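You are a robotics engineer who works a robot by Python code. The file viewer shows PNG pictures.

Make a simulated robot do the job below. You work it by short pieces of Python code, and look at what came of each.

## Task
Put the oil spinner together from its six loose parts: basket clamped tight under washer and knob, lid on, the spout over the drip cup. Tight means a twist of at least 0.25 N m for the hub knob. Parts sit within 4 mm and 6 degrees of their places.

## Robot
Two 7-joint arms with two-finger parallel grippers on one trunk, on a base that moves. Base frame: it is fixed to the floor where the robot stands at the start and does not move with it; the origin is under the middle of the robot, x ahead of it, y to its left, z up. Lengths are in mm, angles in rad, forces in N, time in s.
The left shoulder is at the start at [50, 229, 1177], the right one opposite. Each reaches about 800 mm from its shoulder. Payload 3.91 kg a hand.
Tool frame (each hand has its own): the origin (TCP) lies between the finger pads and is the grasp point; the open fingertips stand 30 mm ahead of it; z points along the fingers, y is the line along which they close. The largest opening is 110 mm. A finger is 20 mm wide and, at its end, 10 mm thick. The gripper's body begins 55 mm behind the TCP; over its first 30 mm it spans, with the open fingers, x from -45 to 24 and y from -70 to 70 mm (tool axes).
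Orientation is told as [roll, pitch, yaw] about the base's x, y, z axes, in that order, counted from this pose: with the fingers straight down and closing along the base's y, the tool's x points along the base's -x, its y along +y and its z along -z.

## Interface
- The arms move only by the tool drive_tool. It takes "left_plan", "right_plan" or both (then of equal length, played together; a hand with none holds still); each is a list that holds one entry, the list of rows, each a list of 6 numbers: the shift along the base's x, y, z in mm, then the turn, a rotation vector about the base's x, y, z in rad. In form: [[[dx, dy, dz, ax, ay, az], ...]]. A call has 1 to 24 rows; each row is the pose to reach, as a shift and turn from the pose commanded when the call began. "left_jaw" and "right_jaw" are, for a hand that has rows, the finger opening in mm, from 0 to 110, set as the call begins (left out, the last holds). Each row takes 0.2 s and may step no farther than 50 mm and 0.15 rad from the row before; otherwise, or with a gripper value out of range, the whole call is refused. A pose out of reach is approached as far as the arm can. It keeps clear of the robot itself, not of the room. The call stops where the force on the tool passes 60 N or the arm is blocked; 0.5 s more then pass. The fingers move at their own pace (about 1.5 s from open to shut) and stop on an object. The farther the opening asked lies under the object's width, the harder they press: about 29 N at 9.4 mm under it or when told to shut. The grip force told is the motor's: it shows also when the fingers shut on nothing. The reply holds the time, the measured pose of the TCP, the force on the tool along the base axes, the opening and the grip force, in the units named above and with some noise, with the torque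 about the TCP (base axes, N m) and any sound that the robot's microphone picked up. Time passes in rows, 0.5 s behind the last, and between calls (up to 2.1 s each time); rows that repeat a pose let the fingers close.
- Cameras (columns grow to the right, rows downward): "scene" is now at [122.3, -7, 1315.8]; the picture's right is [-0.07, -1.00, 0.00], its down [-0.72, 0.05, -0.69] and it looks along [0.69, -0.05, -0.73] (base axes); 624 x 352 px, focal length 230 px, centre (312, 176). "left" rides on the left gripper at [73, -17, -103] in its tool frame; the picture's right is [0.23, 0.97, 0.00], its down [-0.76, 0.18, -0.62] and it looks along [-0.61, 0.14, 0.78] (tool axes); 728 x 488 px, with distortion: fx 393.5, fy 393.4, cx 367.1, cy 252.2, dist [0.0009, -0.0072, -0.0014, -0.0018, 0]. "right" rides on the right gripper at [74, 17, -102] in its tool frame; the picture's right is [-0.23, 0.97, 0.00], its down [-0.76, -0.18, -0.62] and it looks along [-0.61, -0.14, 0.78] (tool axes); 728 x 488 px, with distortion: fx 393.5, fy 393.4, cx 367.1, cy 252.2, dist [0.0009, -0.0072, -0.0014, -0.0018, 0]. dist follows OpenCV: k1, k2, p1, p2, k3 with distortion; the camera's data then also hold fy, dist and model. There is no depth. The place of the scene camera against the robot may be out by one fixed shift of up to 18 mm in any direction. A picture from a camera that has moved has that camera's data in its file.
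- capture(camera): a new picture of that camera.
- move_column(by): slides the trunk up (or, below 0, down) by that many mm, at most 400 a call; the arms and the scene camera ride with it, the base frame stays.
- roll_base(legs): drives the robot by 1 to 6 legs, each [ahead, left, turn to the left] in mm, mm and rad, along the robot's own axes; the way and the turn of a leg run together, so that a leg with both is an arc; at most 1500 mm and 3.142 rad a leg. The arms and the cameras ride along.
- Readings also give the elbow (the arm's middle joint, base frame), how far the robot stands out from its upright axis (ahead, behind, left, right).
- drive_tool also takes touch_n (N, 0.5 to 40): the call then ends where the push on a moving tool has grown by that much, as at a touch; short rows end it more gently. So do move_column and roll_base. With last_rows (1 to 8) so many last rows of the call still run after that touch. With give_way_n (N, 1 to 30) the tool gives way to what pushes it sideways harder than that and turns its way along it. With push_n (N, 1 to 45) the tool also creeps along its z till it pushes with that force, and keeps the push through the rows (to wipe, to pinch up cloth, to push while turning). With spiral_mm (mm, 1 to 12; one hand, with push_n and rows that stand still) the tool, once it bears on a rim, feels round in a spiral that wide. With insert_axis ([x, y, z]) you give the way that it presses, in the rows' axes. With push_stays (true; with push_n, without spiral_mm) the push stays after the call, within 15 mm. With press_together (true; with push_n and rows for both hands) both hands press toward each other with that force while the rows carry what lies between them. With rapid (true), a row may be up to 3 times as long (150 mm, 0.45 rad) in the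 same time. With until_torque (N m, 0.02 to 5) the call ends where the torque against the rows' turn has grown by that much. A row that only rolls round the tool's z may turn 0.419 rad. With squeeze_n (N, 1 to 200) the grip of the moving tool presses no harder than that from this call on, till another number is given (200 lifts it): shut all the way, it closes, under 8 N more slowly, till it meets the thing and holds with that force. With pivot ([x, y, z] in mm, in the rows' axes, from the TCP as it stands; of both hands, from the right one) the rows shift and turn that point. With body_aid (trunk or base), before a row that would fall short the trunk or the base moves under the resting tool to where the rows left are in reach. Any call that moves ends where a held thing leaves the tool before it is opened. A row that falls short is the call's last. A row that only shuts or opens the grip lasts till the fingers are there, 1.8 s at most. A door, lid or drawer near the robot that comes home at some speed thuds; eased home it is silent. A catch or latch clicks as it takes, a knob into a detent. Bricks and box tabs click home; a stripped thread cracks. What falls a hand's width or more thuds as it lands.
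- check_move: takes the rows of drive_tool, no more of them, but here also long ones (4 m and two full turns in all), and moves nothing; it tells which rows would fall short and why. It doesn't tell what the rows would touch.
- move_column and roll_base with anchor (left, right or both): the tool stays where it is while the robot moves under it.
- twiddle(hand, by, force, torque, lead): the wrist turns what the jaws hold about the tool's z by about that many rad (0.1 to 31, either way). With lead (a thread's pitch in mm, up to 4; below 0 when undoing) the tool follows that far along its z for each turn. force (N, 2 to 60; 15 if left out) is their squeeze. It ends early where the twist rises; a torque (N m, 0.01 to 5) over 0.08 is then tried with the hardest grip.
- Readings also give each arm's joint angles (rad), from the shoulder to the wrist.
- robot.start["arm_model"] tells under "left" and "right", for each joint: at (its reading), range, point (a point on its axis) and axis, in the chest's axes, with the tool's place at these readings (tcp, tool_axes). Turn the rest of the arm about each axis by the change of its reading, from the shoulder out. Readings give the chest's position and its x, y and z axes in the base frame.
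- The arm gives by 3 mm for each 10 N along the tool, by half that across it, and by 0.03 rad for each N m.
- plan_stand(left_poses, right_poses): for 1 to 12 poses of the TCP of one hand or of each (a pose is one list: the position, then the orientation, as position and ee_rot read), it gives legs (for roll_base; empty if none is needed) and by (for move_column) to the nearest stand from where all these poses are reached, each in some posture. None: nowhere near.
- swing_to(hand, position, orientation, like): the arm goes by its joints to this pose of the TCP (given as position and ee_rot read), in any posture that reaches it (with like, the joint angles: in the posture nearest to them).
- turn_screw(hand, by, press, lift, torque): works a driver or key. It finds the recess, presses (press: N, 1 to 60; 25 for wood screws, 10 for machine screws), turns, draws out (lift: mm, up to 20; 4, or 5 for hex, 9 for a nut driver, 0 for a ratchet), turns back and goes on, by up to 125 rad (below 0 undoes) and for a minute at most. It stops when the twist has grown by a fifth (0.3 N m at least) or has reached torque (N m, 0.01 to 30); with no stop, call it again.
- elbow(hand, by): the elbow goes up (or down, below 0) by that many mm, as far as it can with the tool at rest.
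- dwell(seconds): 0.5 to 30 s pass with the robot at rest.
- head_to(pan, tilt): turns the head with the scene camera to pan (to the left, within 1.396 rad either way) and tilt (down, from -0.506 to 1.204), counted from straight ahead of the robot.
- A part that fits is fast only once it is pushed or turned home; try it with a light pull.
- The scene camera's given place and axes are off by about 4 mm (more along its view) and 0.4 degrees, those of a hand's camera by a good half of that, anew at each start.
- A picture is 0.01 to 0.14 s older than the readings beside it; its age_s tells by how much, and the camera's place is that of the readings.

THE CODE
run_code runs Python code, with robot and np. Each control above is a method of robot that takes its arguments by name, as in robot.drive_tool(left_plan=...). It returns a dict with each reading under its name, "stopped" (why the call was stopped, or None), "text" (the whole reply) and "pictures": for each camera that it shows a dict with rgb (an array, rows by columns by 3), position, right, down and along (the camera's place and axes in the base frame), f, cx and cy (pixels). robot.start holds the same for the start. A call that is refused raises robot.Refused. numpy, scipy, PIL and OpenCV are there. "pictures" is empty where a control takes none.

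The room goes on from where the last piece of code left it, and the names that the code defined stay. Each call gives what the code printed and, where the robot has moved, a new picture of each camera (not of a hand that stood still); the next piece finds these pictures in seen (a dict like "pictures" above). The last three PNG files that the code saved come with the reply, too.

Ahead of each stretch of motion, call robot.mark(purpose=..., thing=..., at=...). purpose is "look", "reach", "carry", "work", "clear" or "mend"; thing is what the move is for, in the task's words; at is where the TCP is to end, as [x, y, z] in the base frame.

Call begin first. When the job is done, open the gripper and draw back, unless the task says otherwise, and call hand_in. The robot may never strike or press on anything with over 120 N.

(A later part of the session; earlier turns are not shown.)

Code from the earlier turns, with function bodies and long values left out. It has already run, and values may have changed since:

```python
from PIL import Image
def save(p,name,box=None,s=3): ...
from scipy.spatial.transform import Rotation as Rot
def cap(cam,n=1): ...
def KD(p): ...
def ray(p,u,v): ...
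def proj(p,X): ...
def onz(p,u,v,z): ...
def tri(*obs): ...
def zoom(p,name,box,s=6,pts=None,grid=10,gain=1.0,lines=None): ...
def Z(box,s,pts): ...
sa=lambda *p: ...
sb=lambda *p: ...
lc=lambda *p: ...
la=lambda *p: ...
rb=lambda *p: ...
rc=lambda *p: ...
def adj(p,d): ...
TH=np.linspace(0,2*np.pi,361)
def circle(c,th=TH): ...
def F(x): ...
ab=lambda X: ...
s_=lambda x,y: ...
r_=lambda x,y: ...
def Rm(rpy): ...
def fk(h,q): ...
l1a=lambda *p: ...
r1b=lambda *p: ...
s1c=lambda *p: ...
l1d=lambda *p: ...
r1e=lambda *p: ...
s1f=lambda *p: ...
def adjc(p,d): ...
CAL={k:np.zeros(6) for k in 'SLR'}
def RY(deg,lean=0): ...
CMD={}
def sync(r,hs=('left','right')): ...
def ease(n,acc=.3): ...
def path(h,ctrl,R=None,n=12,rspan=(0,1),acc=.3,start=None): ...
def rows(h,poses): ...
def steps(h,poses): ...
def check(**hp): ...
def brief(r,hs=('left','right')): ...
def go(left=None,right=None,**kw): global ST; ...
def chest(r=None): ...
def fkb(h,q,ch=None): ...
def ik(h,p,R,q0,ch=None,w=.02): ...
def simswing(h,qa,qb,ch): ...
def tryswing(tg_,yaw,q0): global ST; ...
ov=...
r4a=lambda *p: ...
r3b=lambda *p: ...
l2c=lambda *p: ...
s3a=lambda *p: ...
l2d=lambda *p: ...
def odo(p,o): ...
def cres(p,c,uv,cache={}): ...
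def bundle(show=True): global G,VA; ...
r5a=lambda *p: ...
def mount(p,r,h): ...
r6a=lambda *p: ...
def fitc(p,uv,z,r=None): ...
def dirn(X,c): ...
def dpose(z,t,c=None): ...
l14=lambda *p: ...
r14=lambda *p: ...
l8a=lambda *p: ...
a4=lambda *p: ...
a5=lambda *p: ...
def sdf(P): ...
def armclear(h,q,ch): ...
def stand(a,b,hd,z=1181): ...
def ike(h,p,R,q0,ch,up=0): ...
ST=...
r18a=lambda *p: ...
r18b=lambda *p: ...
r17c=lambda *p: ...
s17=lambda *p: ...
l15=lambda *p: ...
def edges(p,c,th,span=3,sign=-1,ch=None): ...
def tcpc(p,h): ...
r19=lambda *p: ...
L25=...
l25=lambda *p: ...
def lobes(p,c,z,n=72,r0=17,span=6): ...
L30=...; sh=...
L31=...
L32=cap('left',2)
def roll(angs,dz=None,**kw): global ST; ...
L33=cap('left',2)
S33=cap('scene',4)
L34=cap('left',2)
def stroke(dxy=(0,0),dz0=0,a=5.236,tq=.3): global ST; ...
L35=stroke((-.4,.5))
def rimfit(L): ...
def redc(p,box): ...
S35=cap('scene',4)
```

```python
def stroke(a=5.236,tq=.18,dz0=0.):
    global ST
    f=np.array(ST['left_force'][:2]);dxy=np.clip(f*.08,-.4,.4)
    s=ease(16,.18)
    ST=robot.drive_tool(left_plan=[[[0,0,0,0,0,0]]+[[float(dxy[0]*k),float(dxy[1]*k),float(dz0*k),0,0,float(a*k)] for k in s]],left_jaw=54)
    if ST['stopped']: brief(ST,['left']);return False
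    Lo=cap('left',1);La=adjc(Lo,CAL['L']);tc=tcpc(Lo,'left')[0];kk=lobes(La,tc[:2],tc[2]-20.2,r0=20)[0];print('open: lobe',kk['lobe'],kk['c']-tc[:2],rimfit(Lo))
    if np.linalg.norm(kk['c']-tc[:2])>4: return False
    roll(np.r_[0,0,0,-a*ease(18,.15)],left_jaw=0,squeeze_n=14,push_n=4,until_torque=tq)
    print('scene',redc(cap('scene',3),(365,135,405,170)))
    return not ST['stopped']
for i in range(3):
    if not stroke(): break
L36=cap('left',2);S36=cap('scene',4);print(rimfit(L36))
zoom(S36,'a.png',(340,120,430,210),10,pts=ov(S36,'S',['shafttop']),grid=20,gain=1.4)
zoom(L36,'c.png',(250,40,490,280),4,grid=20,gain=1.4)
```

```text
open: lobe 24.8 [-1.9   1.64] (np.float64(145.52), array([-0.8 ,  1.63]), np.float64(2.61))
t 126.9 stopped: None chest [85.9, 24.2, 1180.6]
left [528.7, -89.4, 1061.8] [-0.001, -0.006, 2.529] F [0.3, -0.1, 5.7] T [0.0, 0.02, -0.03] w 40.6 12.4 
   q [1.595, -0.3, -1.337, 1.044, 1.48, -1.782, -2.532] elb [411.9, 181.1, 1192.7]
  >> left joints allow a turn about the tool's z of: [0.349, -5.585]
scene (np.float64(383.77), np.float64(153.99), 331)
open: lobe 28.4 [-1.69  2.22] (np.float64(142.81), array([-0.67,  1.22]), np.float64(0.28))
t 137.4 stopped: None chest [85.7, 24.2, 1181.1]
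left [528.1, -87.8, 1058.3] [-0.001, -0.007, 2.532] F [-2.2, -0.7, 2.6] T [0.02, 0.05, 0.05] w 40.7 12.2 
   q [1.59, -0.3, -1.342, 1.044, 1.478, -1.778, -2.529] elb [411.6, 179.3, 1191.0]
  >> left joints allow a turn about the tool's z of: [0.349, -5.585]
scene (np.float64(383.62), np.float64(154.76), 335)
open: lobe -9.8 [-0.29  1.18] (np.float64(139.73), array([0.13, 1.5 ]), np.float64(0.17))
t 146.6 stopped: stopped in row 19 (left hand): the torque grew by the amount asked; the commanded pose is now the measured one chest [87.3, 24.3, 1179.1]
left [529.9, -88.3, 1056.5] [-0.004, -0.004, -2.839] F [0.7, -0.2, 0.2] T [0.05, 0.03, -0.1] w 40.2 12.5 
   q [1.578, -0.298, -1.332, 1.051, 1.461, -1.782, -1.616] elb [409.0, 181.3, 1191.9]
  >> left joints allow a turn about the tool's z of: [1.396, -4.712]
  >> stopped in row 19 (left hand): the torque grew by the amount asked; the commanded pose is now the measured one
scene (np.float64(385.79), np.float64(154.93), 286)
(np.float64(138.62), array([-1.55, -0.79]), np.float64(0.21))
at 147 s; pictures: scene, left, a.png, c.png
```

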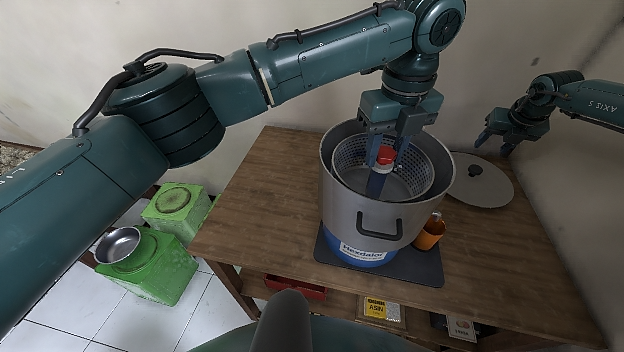

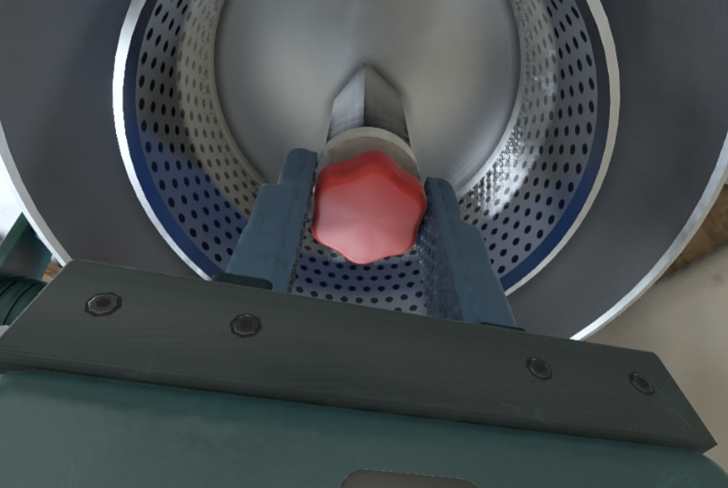

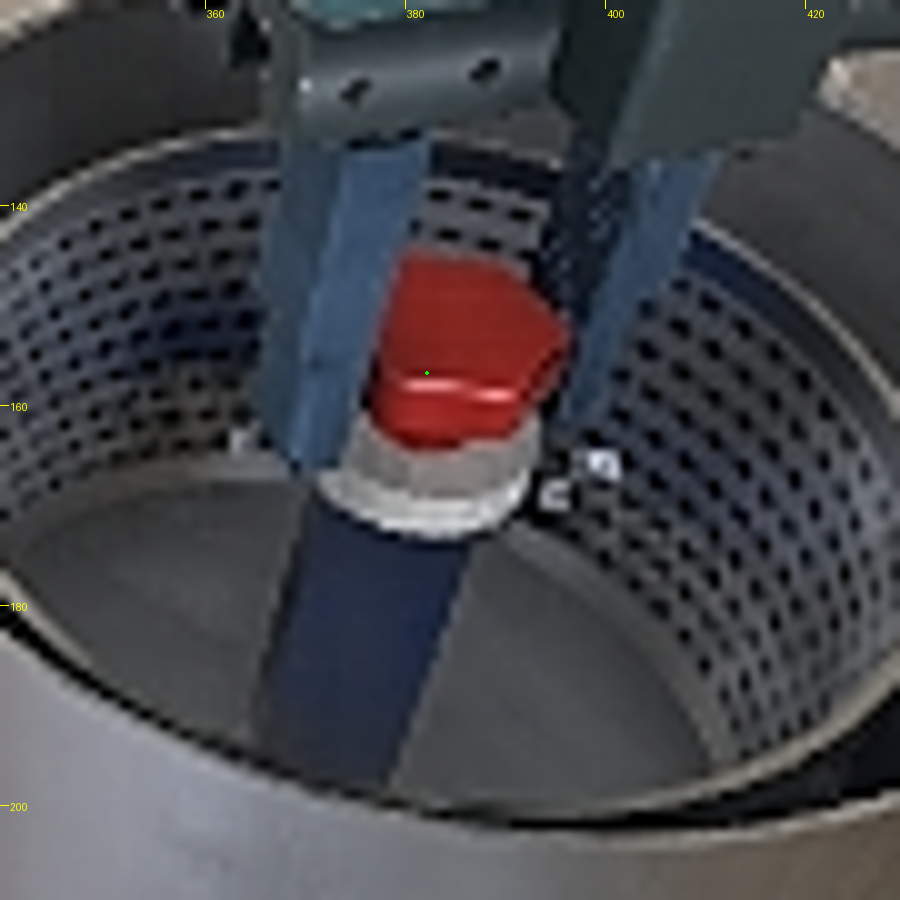

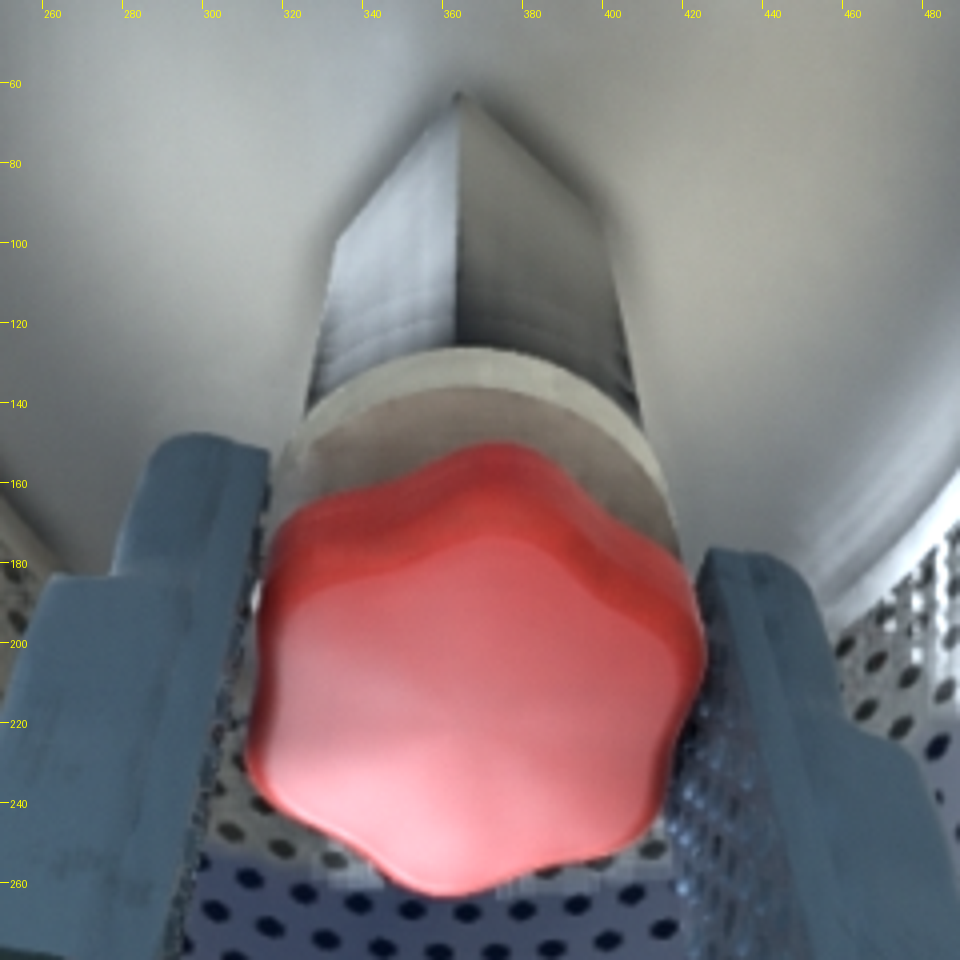

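```python
def lobeang(L,dz=16):
    La=adjc(L,CAL['L']);tc,Rc=tcpc(L,'left');return lobes(La,tc[:2],tc[2]-dz,r0=20)[0]['lobe'],round(np.degrees(np.arctan2(-Rc[1,0],-Rc[0,0])),1)
print(lobeang(L36))
an=np.r_[0,0,0,-.05*np.arange(1,22)]
roll(an,dz=an*1.25/6.28,left_jaw=0,squeeze_n=200,until_torque=.5)
L37=cap('left',2);S37=cap('scene',4);print(rimfit(L37),lobeang(L37))
zoom(S37,'a.png',(340,120,430,210),10,pts=ov(S37,'S',['shafttop']),grid=20,gain=1.4)
zoom(L37,'c.png',(250,40,490,280),4,grid=20,gain=1.4)
```

```text
(np.float64(19.4), np.float64(-162.6))
t 151.2 stopped: stopped in row 12 (left hand): the torque grew by the amount asked; the commanded pose is now the measured one chest [85.8, 23.0, 1179.0]
left [529.9, -88.4, 1056.5] [-0.003, -0.005, 3.066] F [0.8, 1.3, 0.4] T [-0.27, 0.01, -0.21] w 40.0 27.5 
   q [1.618, -0.291, -1.395, 1.047, 1.532, -1.74, -1.993] elb [412.6, 180.4, 1194.8]
  >> left joints allow a turn about the tool's z of: [0.873, -4.887]
  >> stopped in row 12 (left hand): the torque grew by the amount asked; the commanded pose is now the measured one
(np.float64(138.31), array([-1.46,  0.05]), np.float64(0.17)) (np.float64(-0.7), np.float64(175.6))
at 151 s; pictures: scene, left, a.png, c.png
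```

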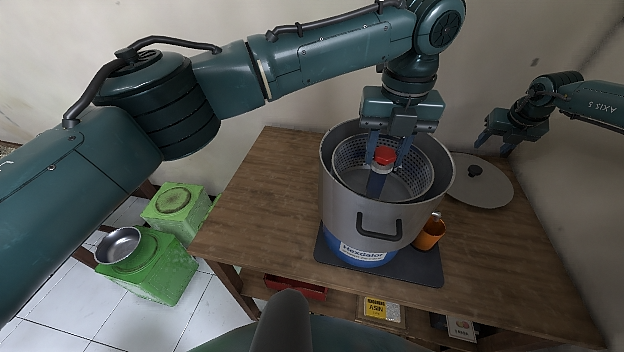

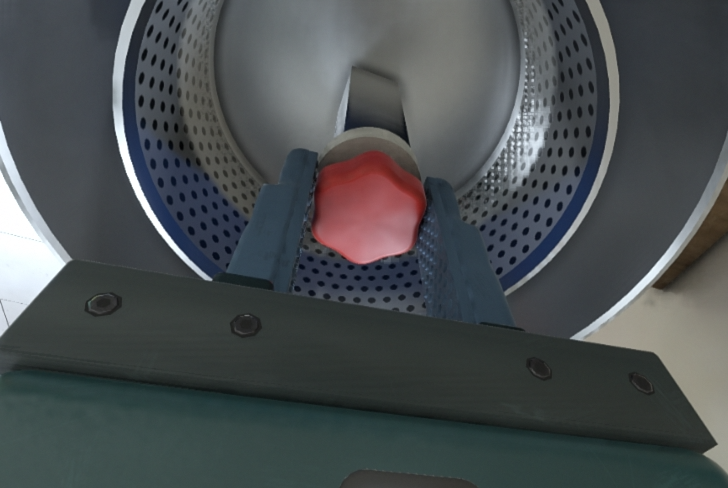

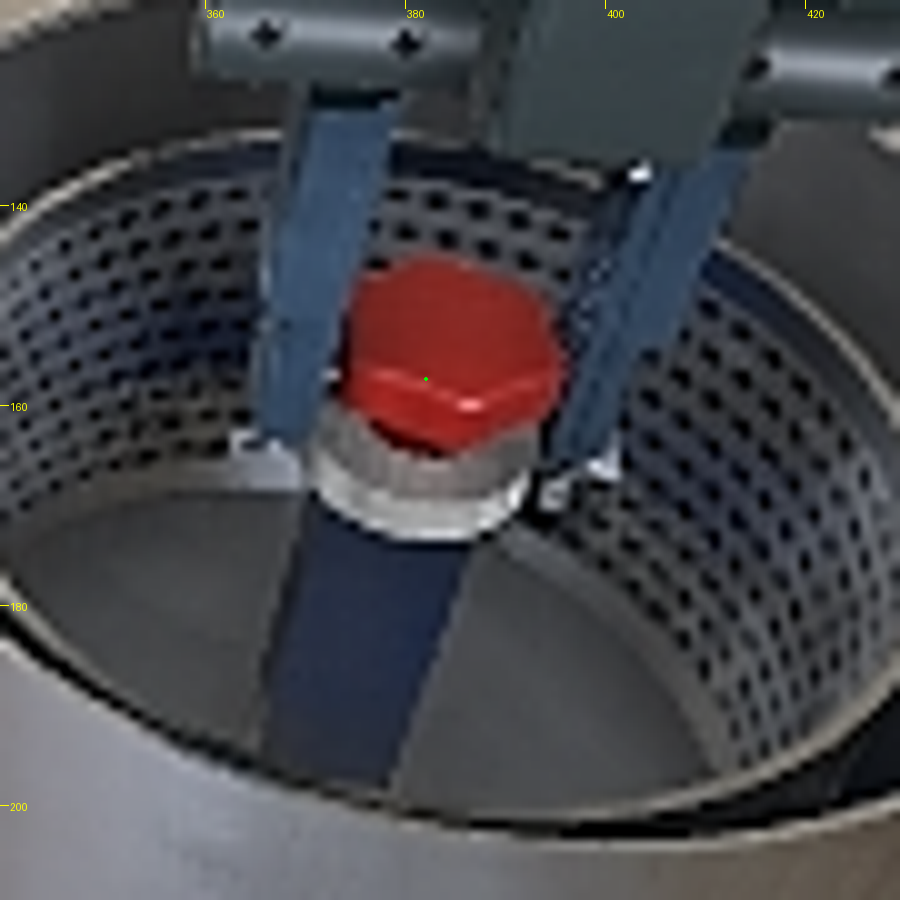

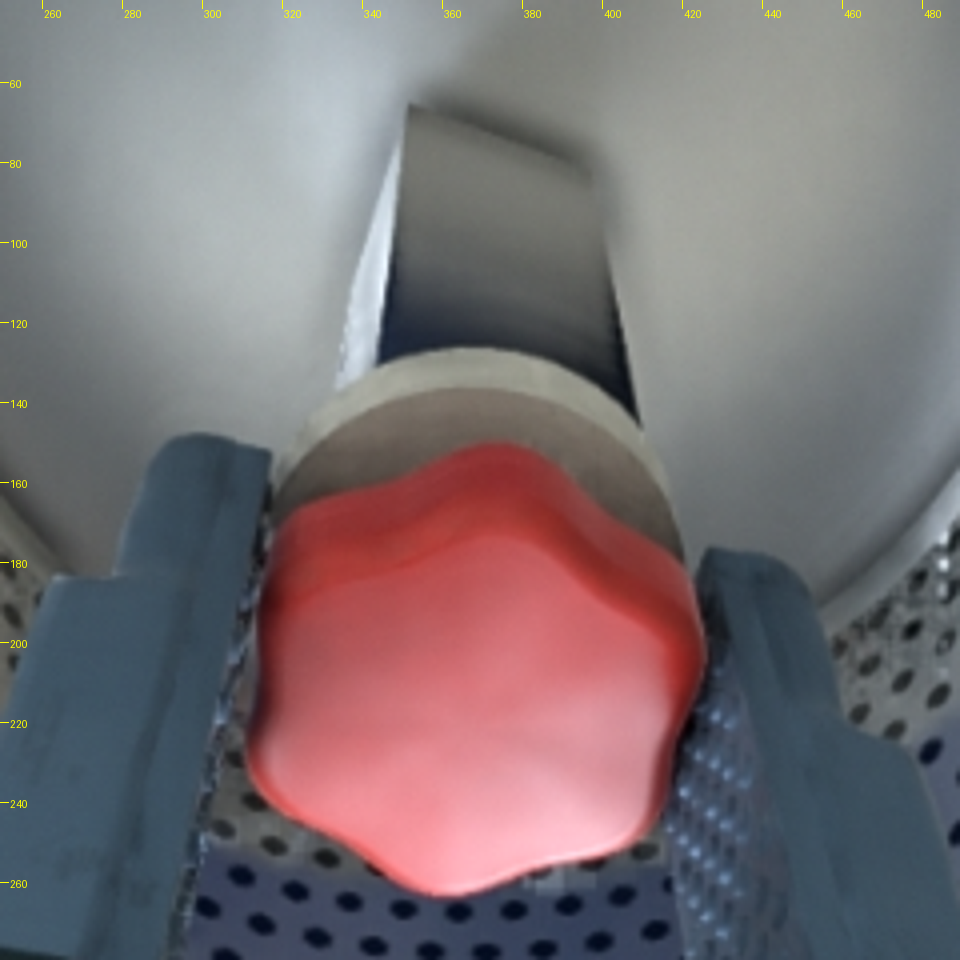

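```python
roll([-.03,-.06,-.09,-.12])
L38=cap('left',2);print(rimfit(L38),lobeang(L38))
```

```text
t 152.3 stopped: None chest [85.8, 22.9, 1179.0]
left [530.2, -88.5, 1056.5] [-0.002, -0.005, 2.975] F [0.2, 0.6, 0.4] T [0.0, 0.01, 0.64] w 40.0 28.2 
   q [1.618, -0.293, -1.393, 1.044, 1.529, -1.742, -2.084] elb [412.6, 180.4, 1194.8]
  >> left joints allow a turn about the tool's z of: [0.873, -5.061]
(np.float64(138.35), array([-1.58,  0.27]), np.float64(0.19)) (np.float64(-7.9), np.float64(170.4))
at 152 s; pictures: scene, left
```

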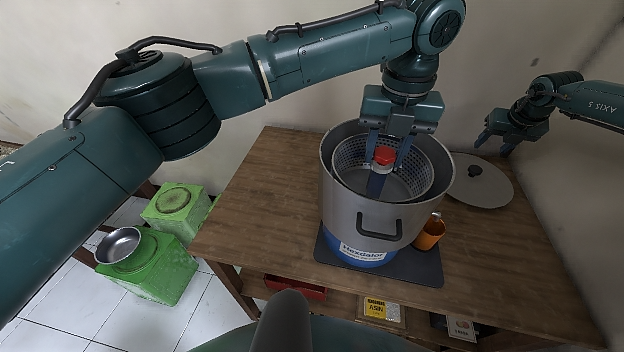

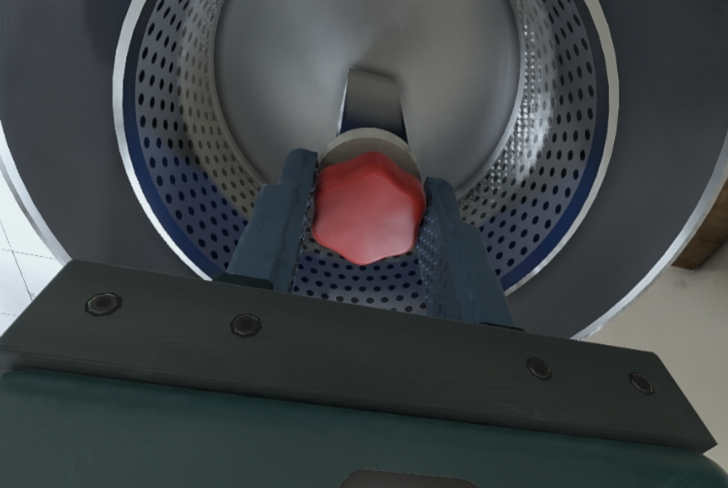

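```python
for L in (L25,L30):
    La=adjc(L,CAL['L']);tc,Rc=tcpc(L,'left');yaw=np.arctan2(-Rc[1,0],-Rc[0,0])
    th=yaw+np.radians(np.r_[-85:-25:4,0:25:4,55:110:4]);uv=edges(La,[*sh,1046,115.3],th,span=3)
    for z in (1044,1047): print(z,fitc(La,uv,z))
    uv2=edges(La,[*sh,1046,112.3],th,span=3,sign=1);print('inner',fitc(La,uv2,1046))
R39=cap('right',4);Ra=adjc(R39,CAL['R']);tcr=tcpc(R39,'right')[0];print(tcr,ST['right_position'],CMD['right'][0])
th=np.radians(np.r_[30:100:6,-150:-60:6]);uvl=edges(Ra,G['lid'],th,span=6);uvl=[u for u in uvl if 3<u[1]<240];print('lid',fitc(Ra,uvl,790))
uvk=edges(Ra,[727.5,-450.5,823,17],TH[:-1:15],span=5,sign=1);print('lid knob',fitc(Ra,uvk,823))
zoom(R39,'a.png',(180,0,600,330),3.3,grid=20,gain=1.3,pts=uvl+uvk)
zoom(L30,'b.png',(100,0,640,320),2.6,grid=20,gain=1.2,pts=uv+uv2)
```

```text
1044 (array([528.72, -87.18, 118.71]), np.float64(1.73))
1047 (array([527.55, -87.03, 116.82]), np.float64(1.7))
inner (array([528.2 , -87.44, 112.54]), np.float64(2.41))
1044 (array([529.3 , -87.08, 118.71]), np.float64(1.72))
1047 (array([528.31, -87.75, 116.9 ]), np.float64(1.69))
inner (array([528.24, -87.65, 112.57]), np.float64(2.59))
[ 726.82 -448.7   930.7 ] [727.5, -449.4, 929.9] [ 726. -450.  930.]
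lid (array([ 728.26, -449.87,  118.67]), np.float64(0.13))
lid knob (array([ 728.09, -449.88,   19.1 ]), np.float64(0.26))
at 152 s; pictures: a.png, b.png
```

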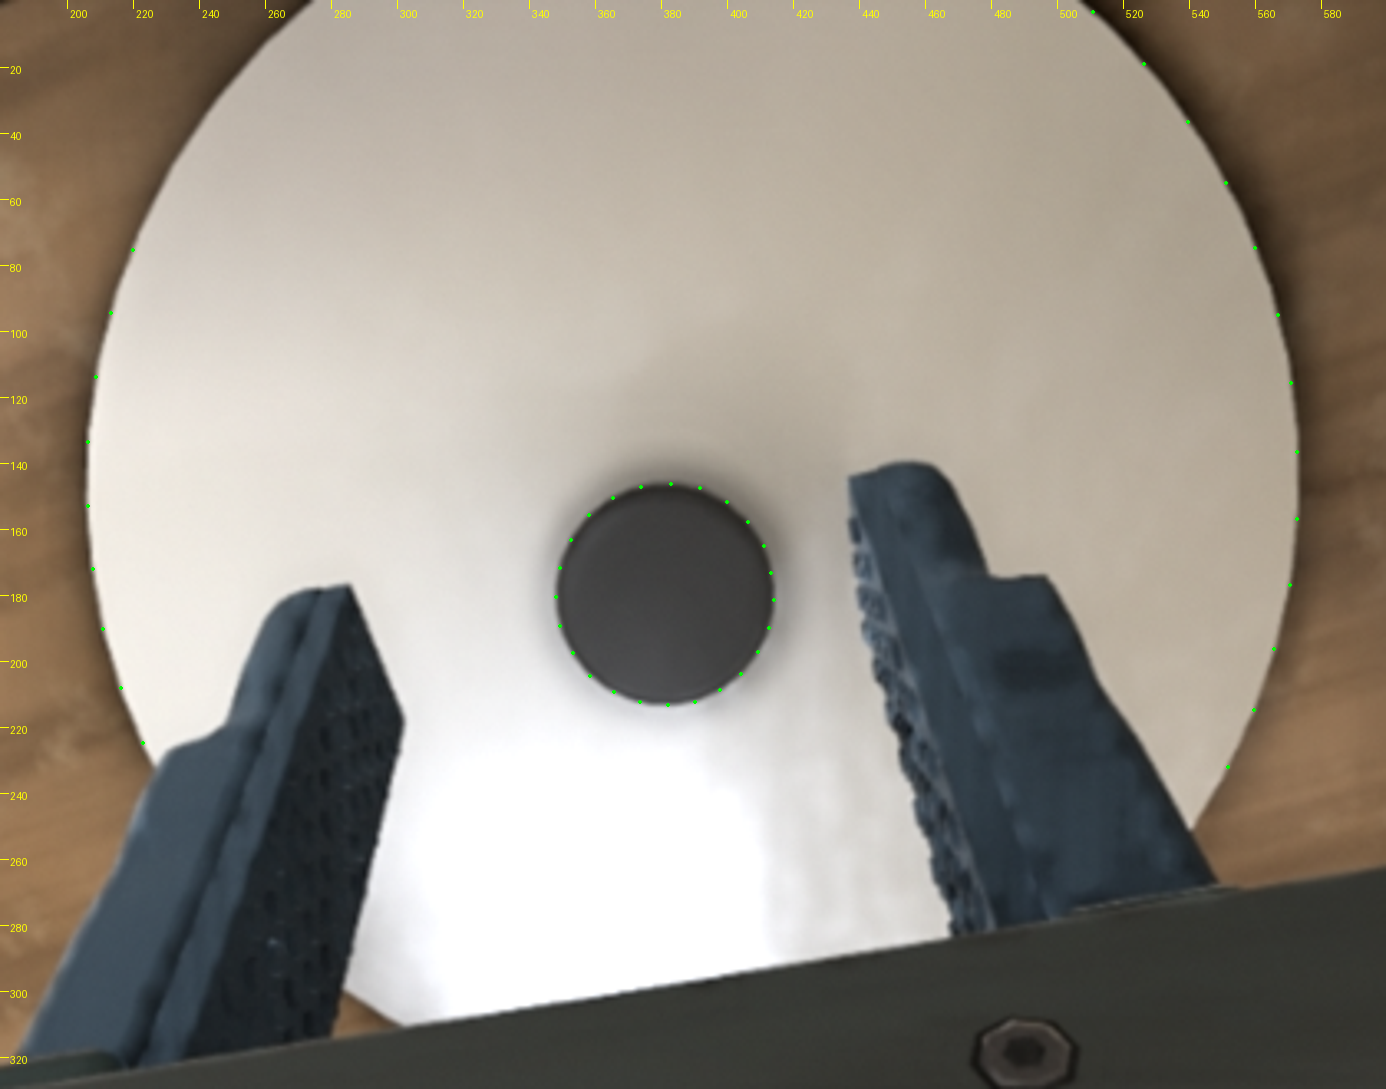

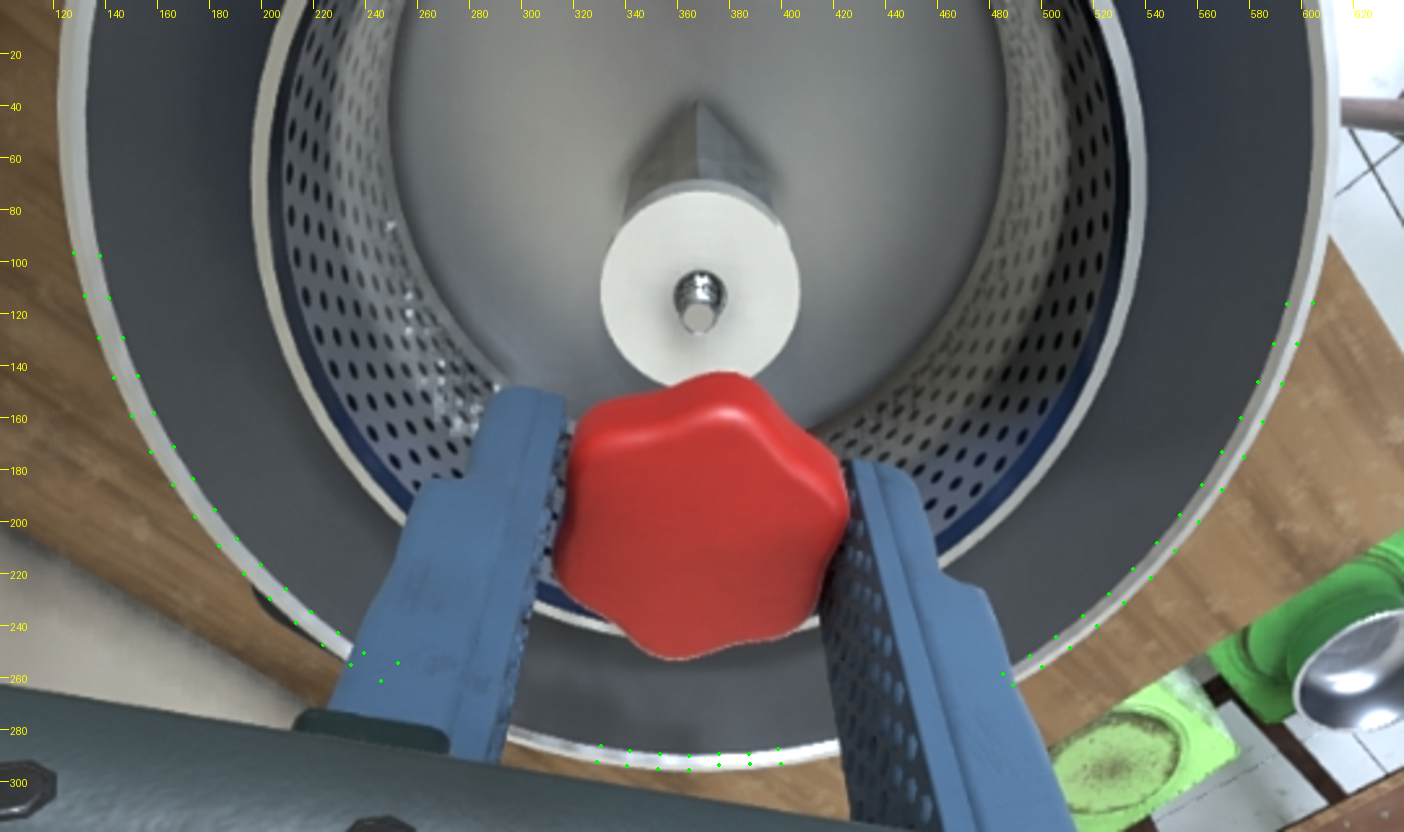

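```python
p,R=CMD['left'];R=Rot.from_euler('z',-.02)*R;CMD['left']=(p,R)
pl=[(p,R)]*2+path('left',[p+[0,0,70],[535,0,1160],[555,150,1140],[560,180,1075]],RY(-105,40),n=19,acc=.22,rspan=(.1,1))
Rr=CMD['right'][1];zd=Rr.apply([0,0,-1])
tl=np.array([728.1,-449.9,820.5])-12*zd+CMD['right'][0]-tcr
pr=[CMD['right']]*11+path('right',[tl+[0,0,40],tl],n=10)
print([min(armclear('left',ike('left',p_,R_,ST['left_joint angles'],chest(),0)[0],chest()).values()) for p_,R_ in pl[::2]])
if check(left=pl,right=pr) and steps('left',pl)[1]<.15:
    robot.mark(purpose="clear",thing="hub knob",at=[560,180,1075])
    go(left=pl,right=pr,left_jaw=110)
    L40=cap('left',3);R40=cap('right',3);S40=cap('scene',4);ST40=ST
    zoom(S40,'a.png',(310,105,470,260),7,grid=20,gain=1.4)
    zoom(L40,'b.png',(180,60,560,330),3.5,grid=20,gain=1.2)
    Ra=adjc(R40,CAL['R']);tcr=tcpc(R40,'right')[0]
    uvk=edges(Ra,[728,-450,823,19],TH[:-1:15],span=4,sign=1);print('lid knob',fitc(Ra,uvk,823),tcr+12*zd)
```

```text
[75, 77, 98, 128, 146, 153, 160, 173, 180, 187, 187]
left max step (np.float64(24.4), 0.121)
right max step (np.float64(14.1), 0.0)
every row is in reach
t 157.7 stopped: None chest [86.5, 23.4, 1179.9]
left [558.4, 180.9, 1074.0] [0.003, -0.697, -1.835] F [0.4, -0.2, -0.2] T [0.0, 0.01, 0.02] w 109.6 0.1 
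   q [1.422, 0.648, -1.21, 1.447, 2.053, -1.529, -1.121] elb [345.8, 458.9, 1148.1]
right [723.9, -449.6, 829.6] [0.001, 0.351, 2.835] F [0.1, -0.6, -0.6] T [0.0, -0.02, -0.03] w 55.0 0.0 
   q [1.349, 0.906, -1.864, 0.806, -1.475, 0.81, 0.37] elb [385.1, -407.5, 1129.7]
  >> left joints allow a turn about the tool's z of: [1.92, -4.538]
  >> right joints allow a turn about the tool's z of: [2.618, -3.316]
lid knob (array([ 727.66, -449.22,   19.33]), np.float64(0.65)) [ 727.87 -449.21  819.24]
at 158 s; pictures: scene, right, left, a.png, b.png
```

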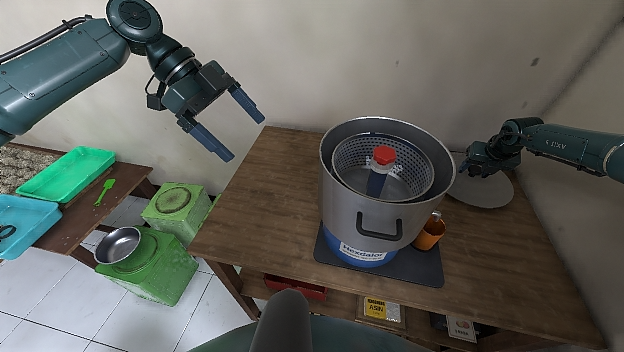

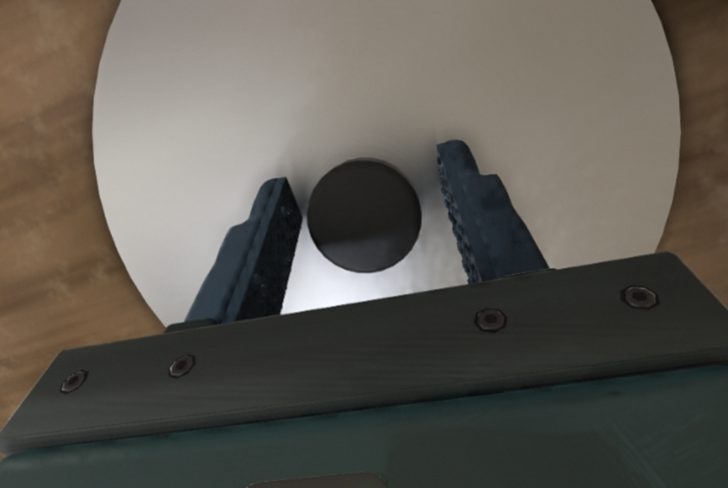

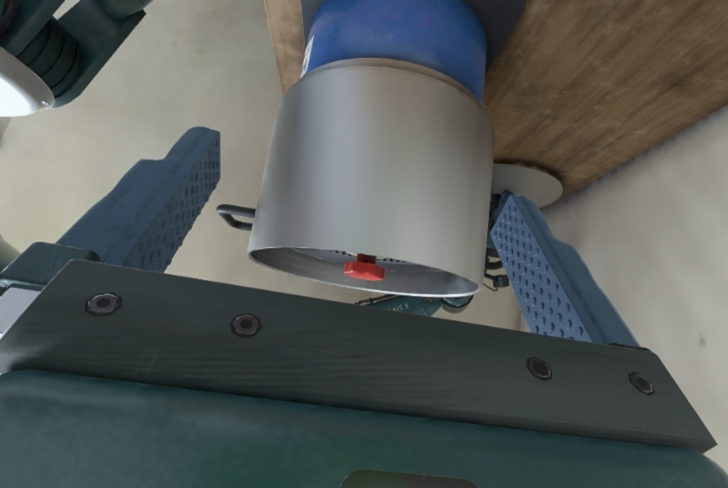

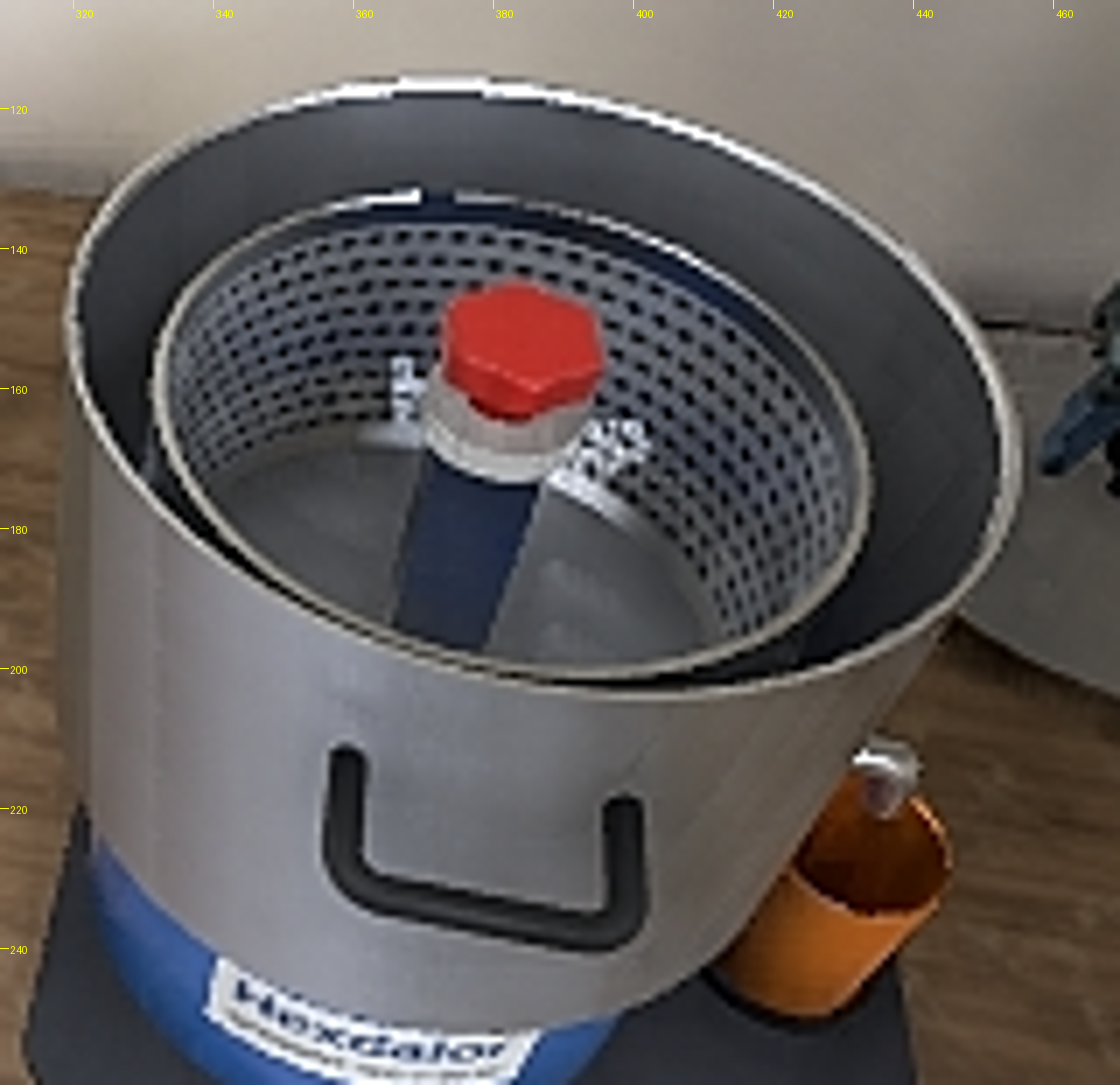

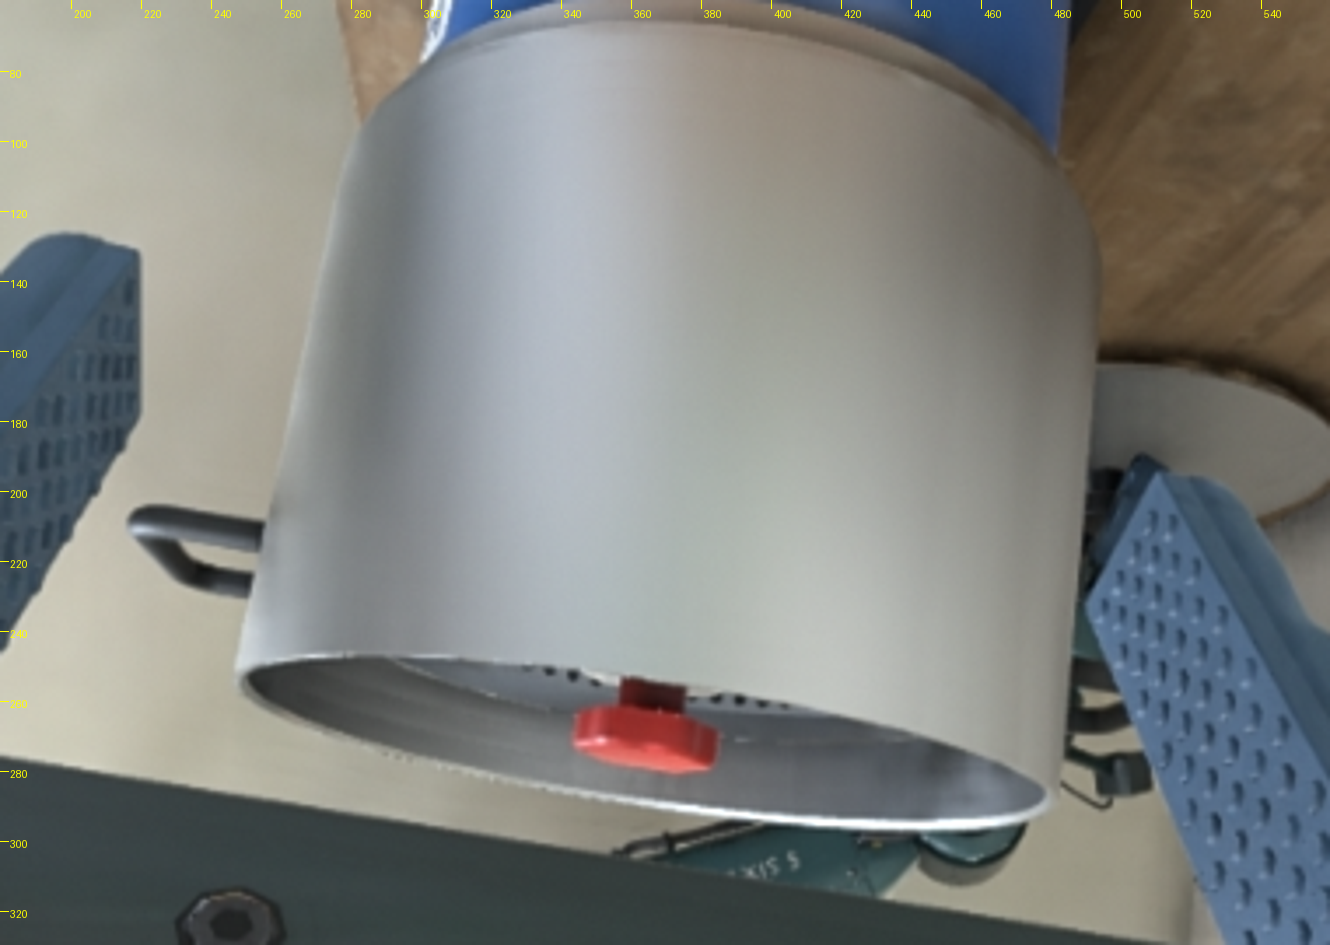

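```python
p,R=CMD['right']
robot.mark(purpose="reach",thing="lid",at=[float(v) for v in p])
go(right=[(p,R)],right_jaw=0,squeeze_n=200)
R41=cap('right',2)
if 33<ST['right_grip_width']<41 and ST['right_gripper_force']>10:
    offL=np.array([727.7,-449.3])-tcr[:2];td=np.array([528.7,-87.9])-offL;print(offL,td)
    pr=path('right',[p+[0,0,50],[730,-400,980],[700,-340,1145],[*td,1145],[*td,1109]],n=19,acc=.27)
    print([int(sdf(circle([*(c[:2]+offL),c[2]-52,119],TH[::10])).min()) for c,_ in pr])
    print([armclear('right',ike('right',p_,R_,ST['right_joint angles'],chest(),30)[0],chest())['elb'] for p_,R_ in pr[::2]])
    if check(right=pr):
        robot.mark(purpose="carry",thing="lid",at=[float(td[0]),float(td[1]),1091])
        go(right=pr)
        R42=cap('right',3);L42=cap('left',4);S42=cap('scene',4);ST42=ST
        zl=790+tcpc(R42,'right')[0][2]-tcr[2];print(zl,tcpc(R42,'right')[0])
        cp_=np.vstack([circle([528.6,-87.7,zl,118.5],TH[::10]),circle([528.6,-87.7,1047.5,115.8],TH[::10])])
        zoom(S42,'a.png',(305,85,475,235),7,grid=20,gain=1.4,pts=proj(adjc(S42,CAL['S']),cp_))
        zoom(L42,'b.png',(225,220,505,330),5.5,grid=20,gain=1.2,pts=proj(adjc(L42,CAL['L']),cp_))
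        Image.fromarray(np.vstack([R41['rgb'][:340],R42['rgb'][:340]]).astype(np.uint8)).save('c.png')
```

```text
t 158.5 stopped: None chest [86.4, 23.4, 1179.8]
right [723.9, -449.4, 829.8] [0.0, 0.351, 2.835] F [0.0, 0.7, -0.2] T [-0.04, 0.01, -0.02] w 36.8 28.9 
   q [1.349, 0.906, -1.862, 0.808, -1.475, 0.81, 0.37] elb [385.1, -407.5, 1129.7]
  >> left_mean force: [-0.07, 0.0, 0.06]
  >> right_mean force: [0.0, -0.06, 0.18]
  >> right joints allow a turn about the tool's z of: [2.618, -3.316]
[ 3.73 -1.36] [524.97 -86.54]
[31, 32, 35, 43, 59, 78, 94, 105, 80, 49, 38, 44, 46, 44, 40, 34, 24, 14, 10]
[61, 49, 41, 39, 39, 38, 49, 79, 108, 113]
right max step (np.float64(45.5), 0.0)
every row is in reach
t 162.7 stopped: None chest [86.6, 23.4, 1180.4]
right [527.1, -84.3, 1108.7] [0.001, 0.351, 2.835] F [-0.5, 0.7, -3.9] T [0.0, 0.0, 0.0] w 36.8 29.1 
   q [2.063, 0.712, -1.761, 2.07, -1.527, 1.58, 1.74] elb [400.1, -359.7, 1296.2]
  >> right joints allow a turn about the tool's z of: [1.222, -4.712]
1068.2003907416724 [ 525.51  -84.38 1108.71]
at 163 s; pictures: scene, right, a.png, b.png, c.png
```

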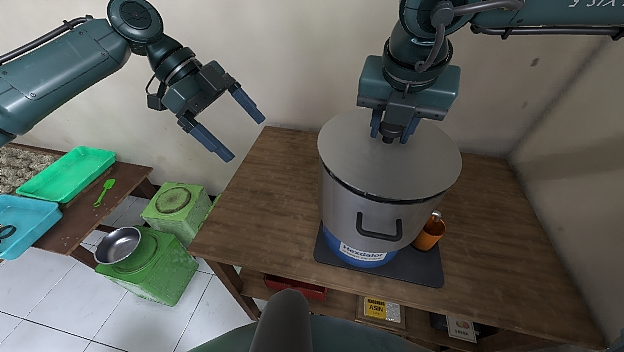

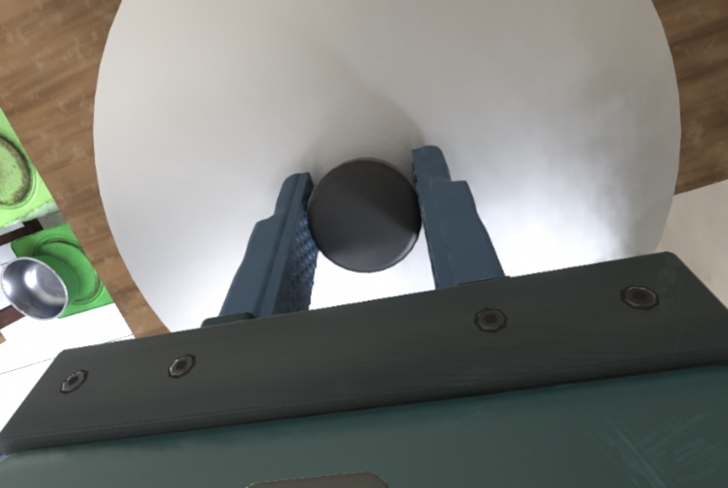

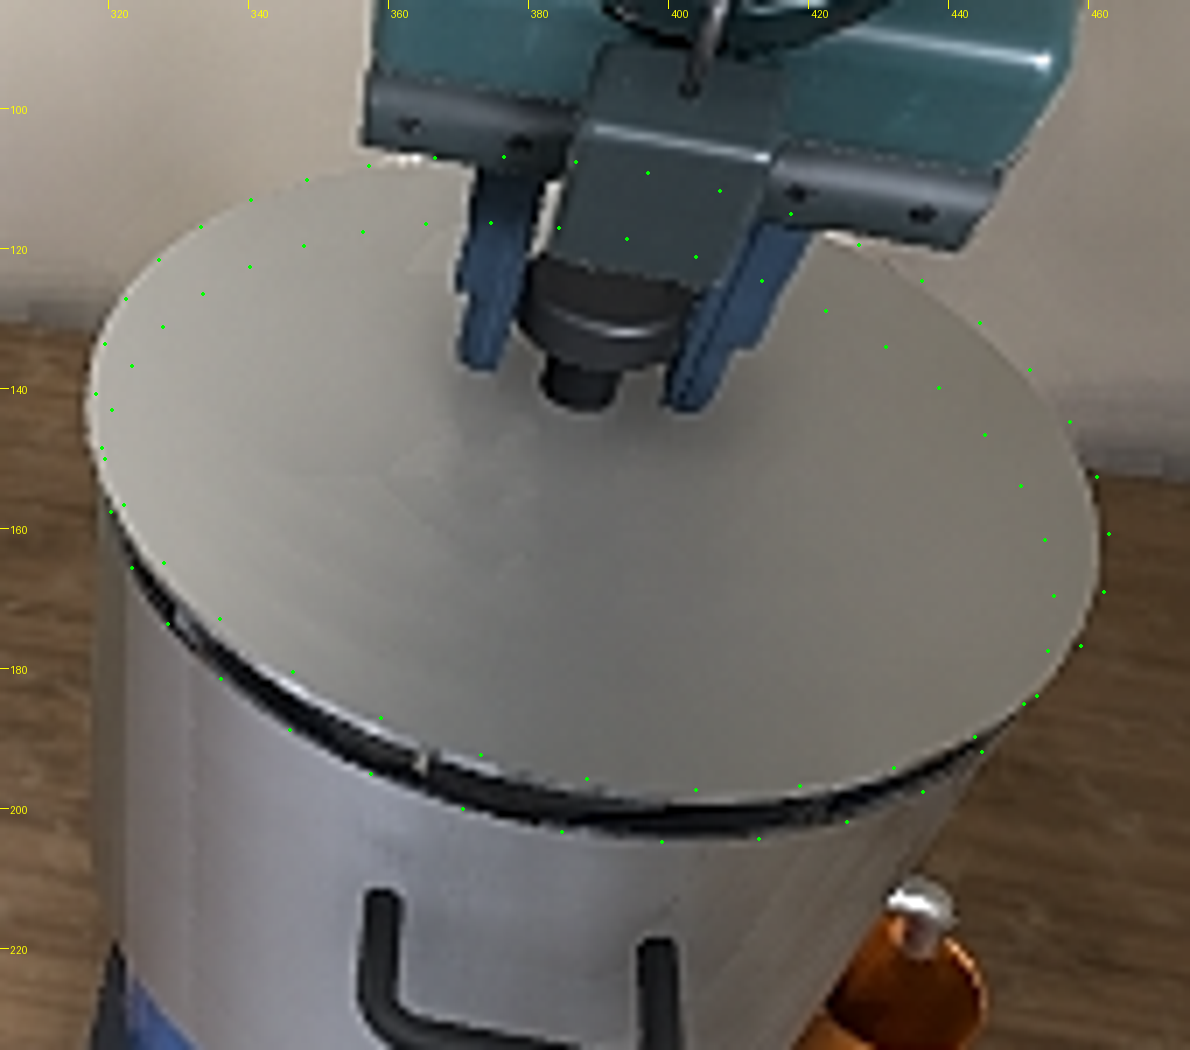

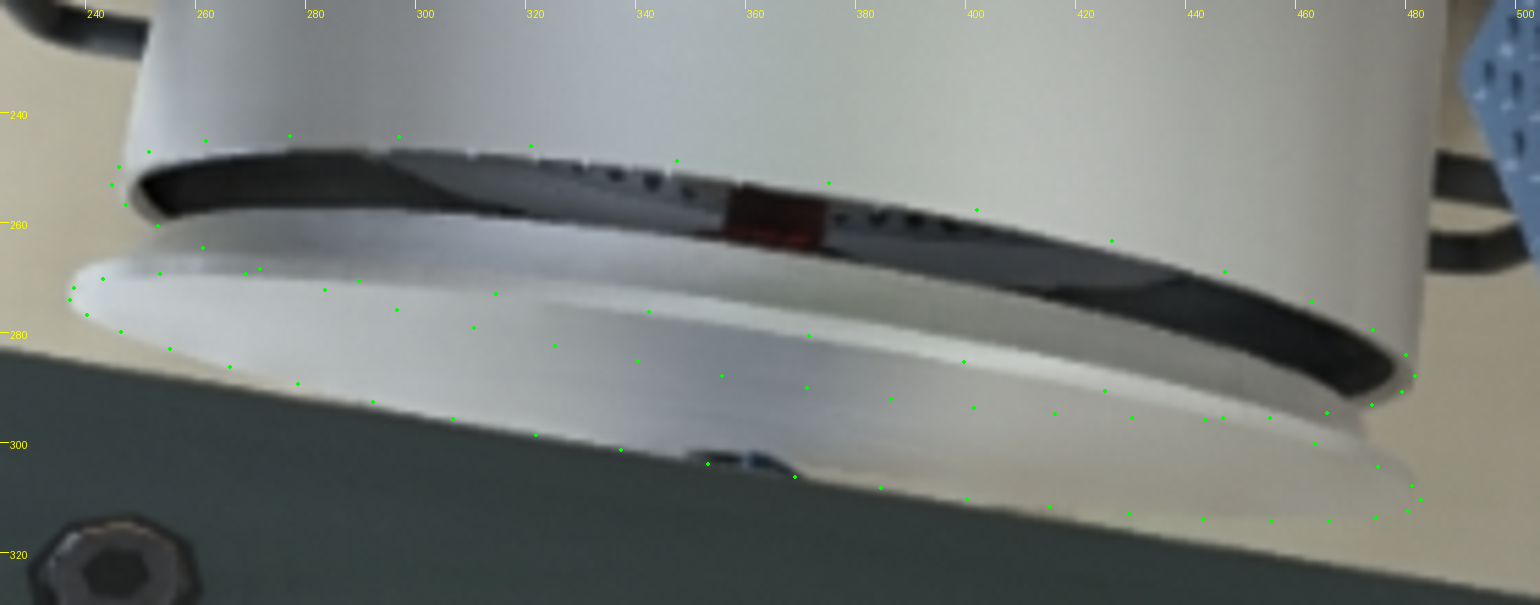

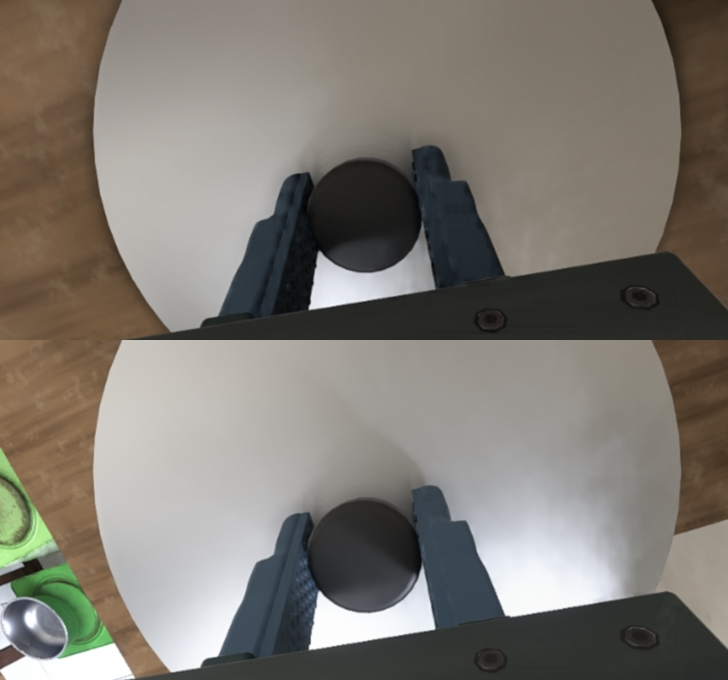

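```python
p,R=CMD['right'];c=p[:2]+[1.6,-1.6]
go(right=[(np.r_[c,z],R) for z in (1106,1103,1100,1097,1094,1092,1090.5,1089,1087.5,1086,1084.5)],touch_n=9)
L43=cap('left',4);S43=cap('scene',4);R43=cap('right',2);print(tcpc(R43,'right')[0])
zoom(L43,'b.png',(225,220,505,330),5.5,grid=20,gain=1.2)
zoom(S43,'a.png',(305,85,475,235),6,grid=20,gain=1.4)
```

```text
t 165.3 stopped: stopped in row 11 (right hand): the force on the tool changed by as much as was asked; the commanded pose now lies on the row's line, as far along as the tool got chest [85.1, 23.9, 1180.0]
right [526.3, -87.3, 1091.2] [0.001, 0.351, 2.835] F [0.8, 0.1, -2.8] T [-0.07, -0.03, -0.02] w 36.8 28.7 
   q [2.049, 0.721, -1.798, 2.087, -1.56, 1.545, 1.751] elb [403.3, -362.9, 1286.4]
  >> right joints allow a turn about the tool's z of: [1.222, -4.712]
  >> stopped in row 11 (right hand): the force on the tool changed by as much as was asked; the commanded pose now lies on the row's line, as far along as the tool got
[ 526.06  -88.13 1092.73]
at 165 s; pictures: scene, right, b.png, a.png
```

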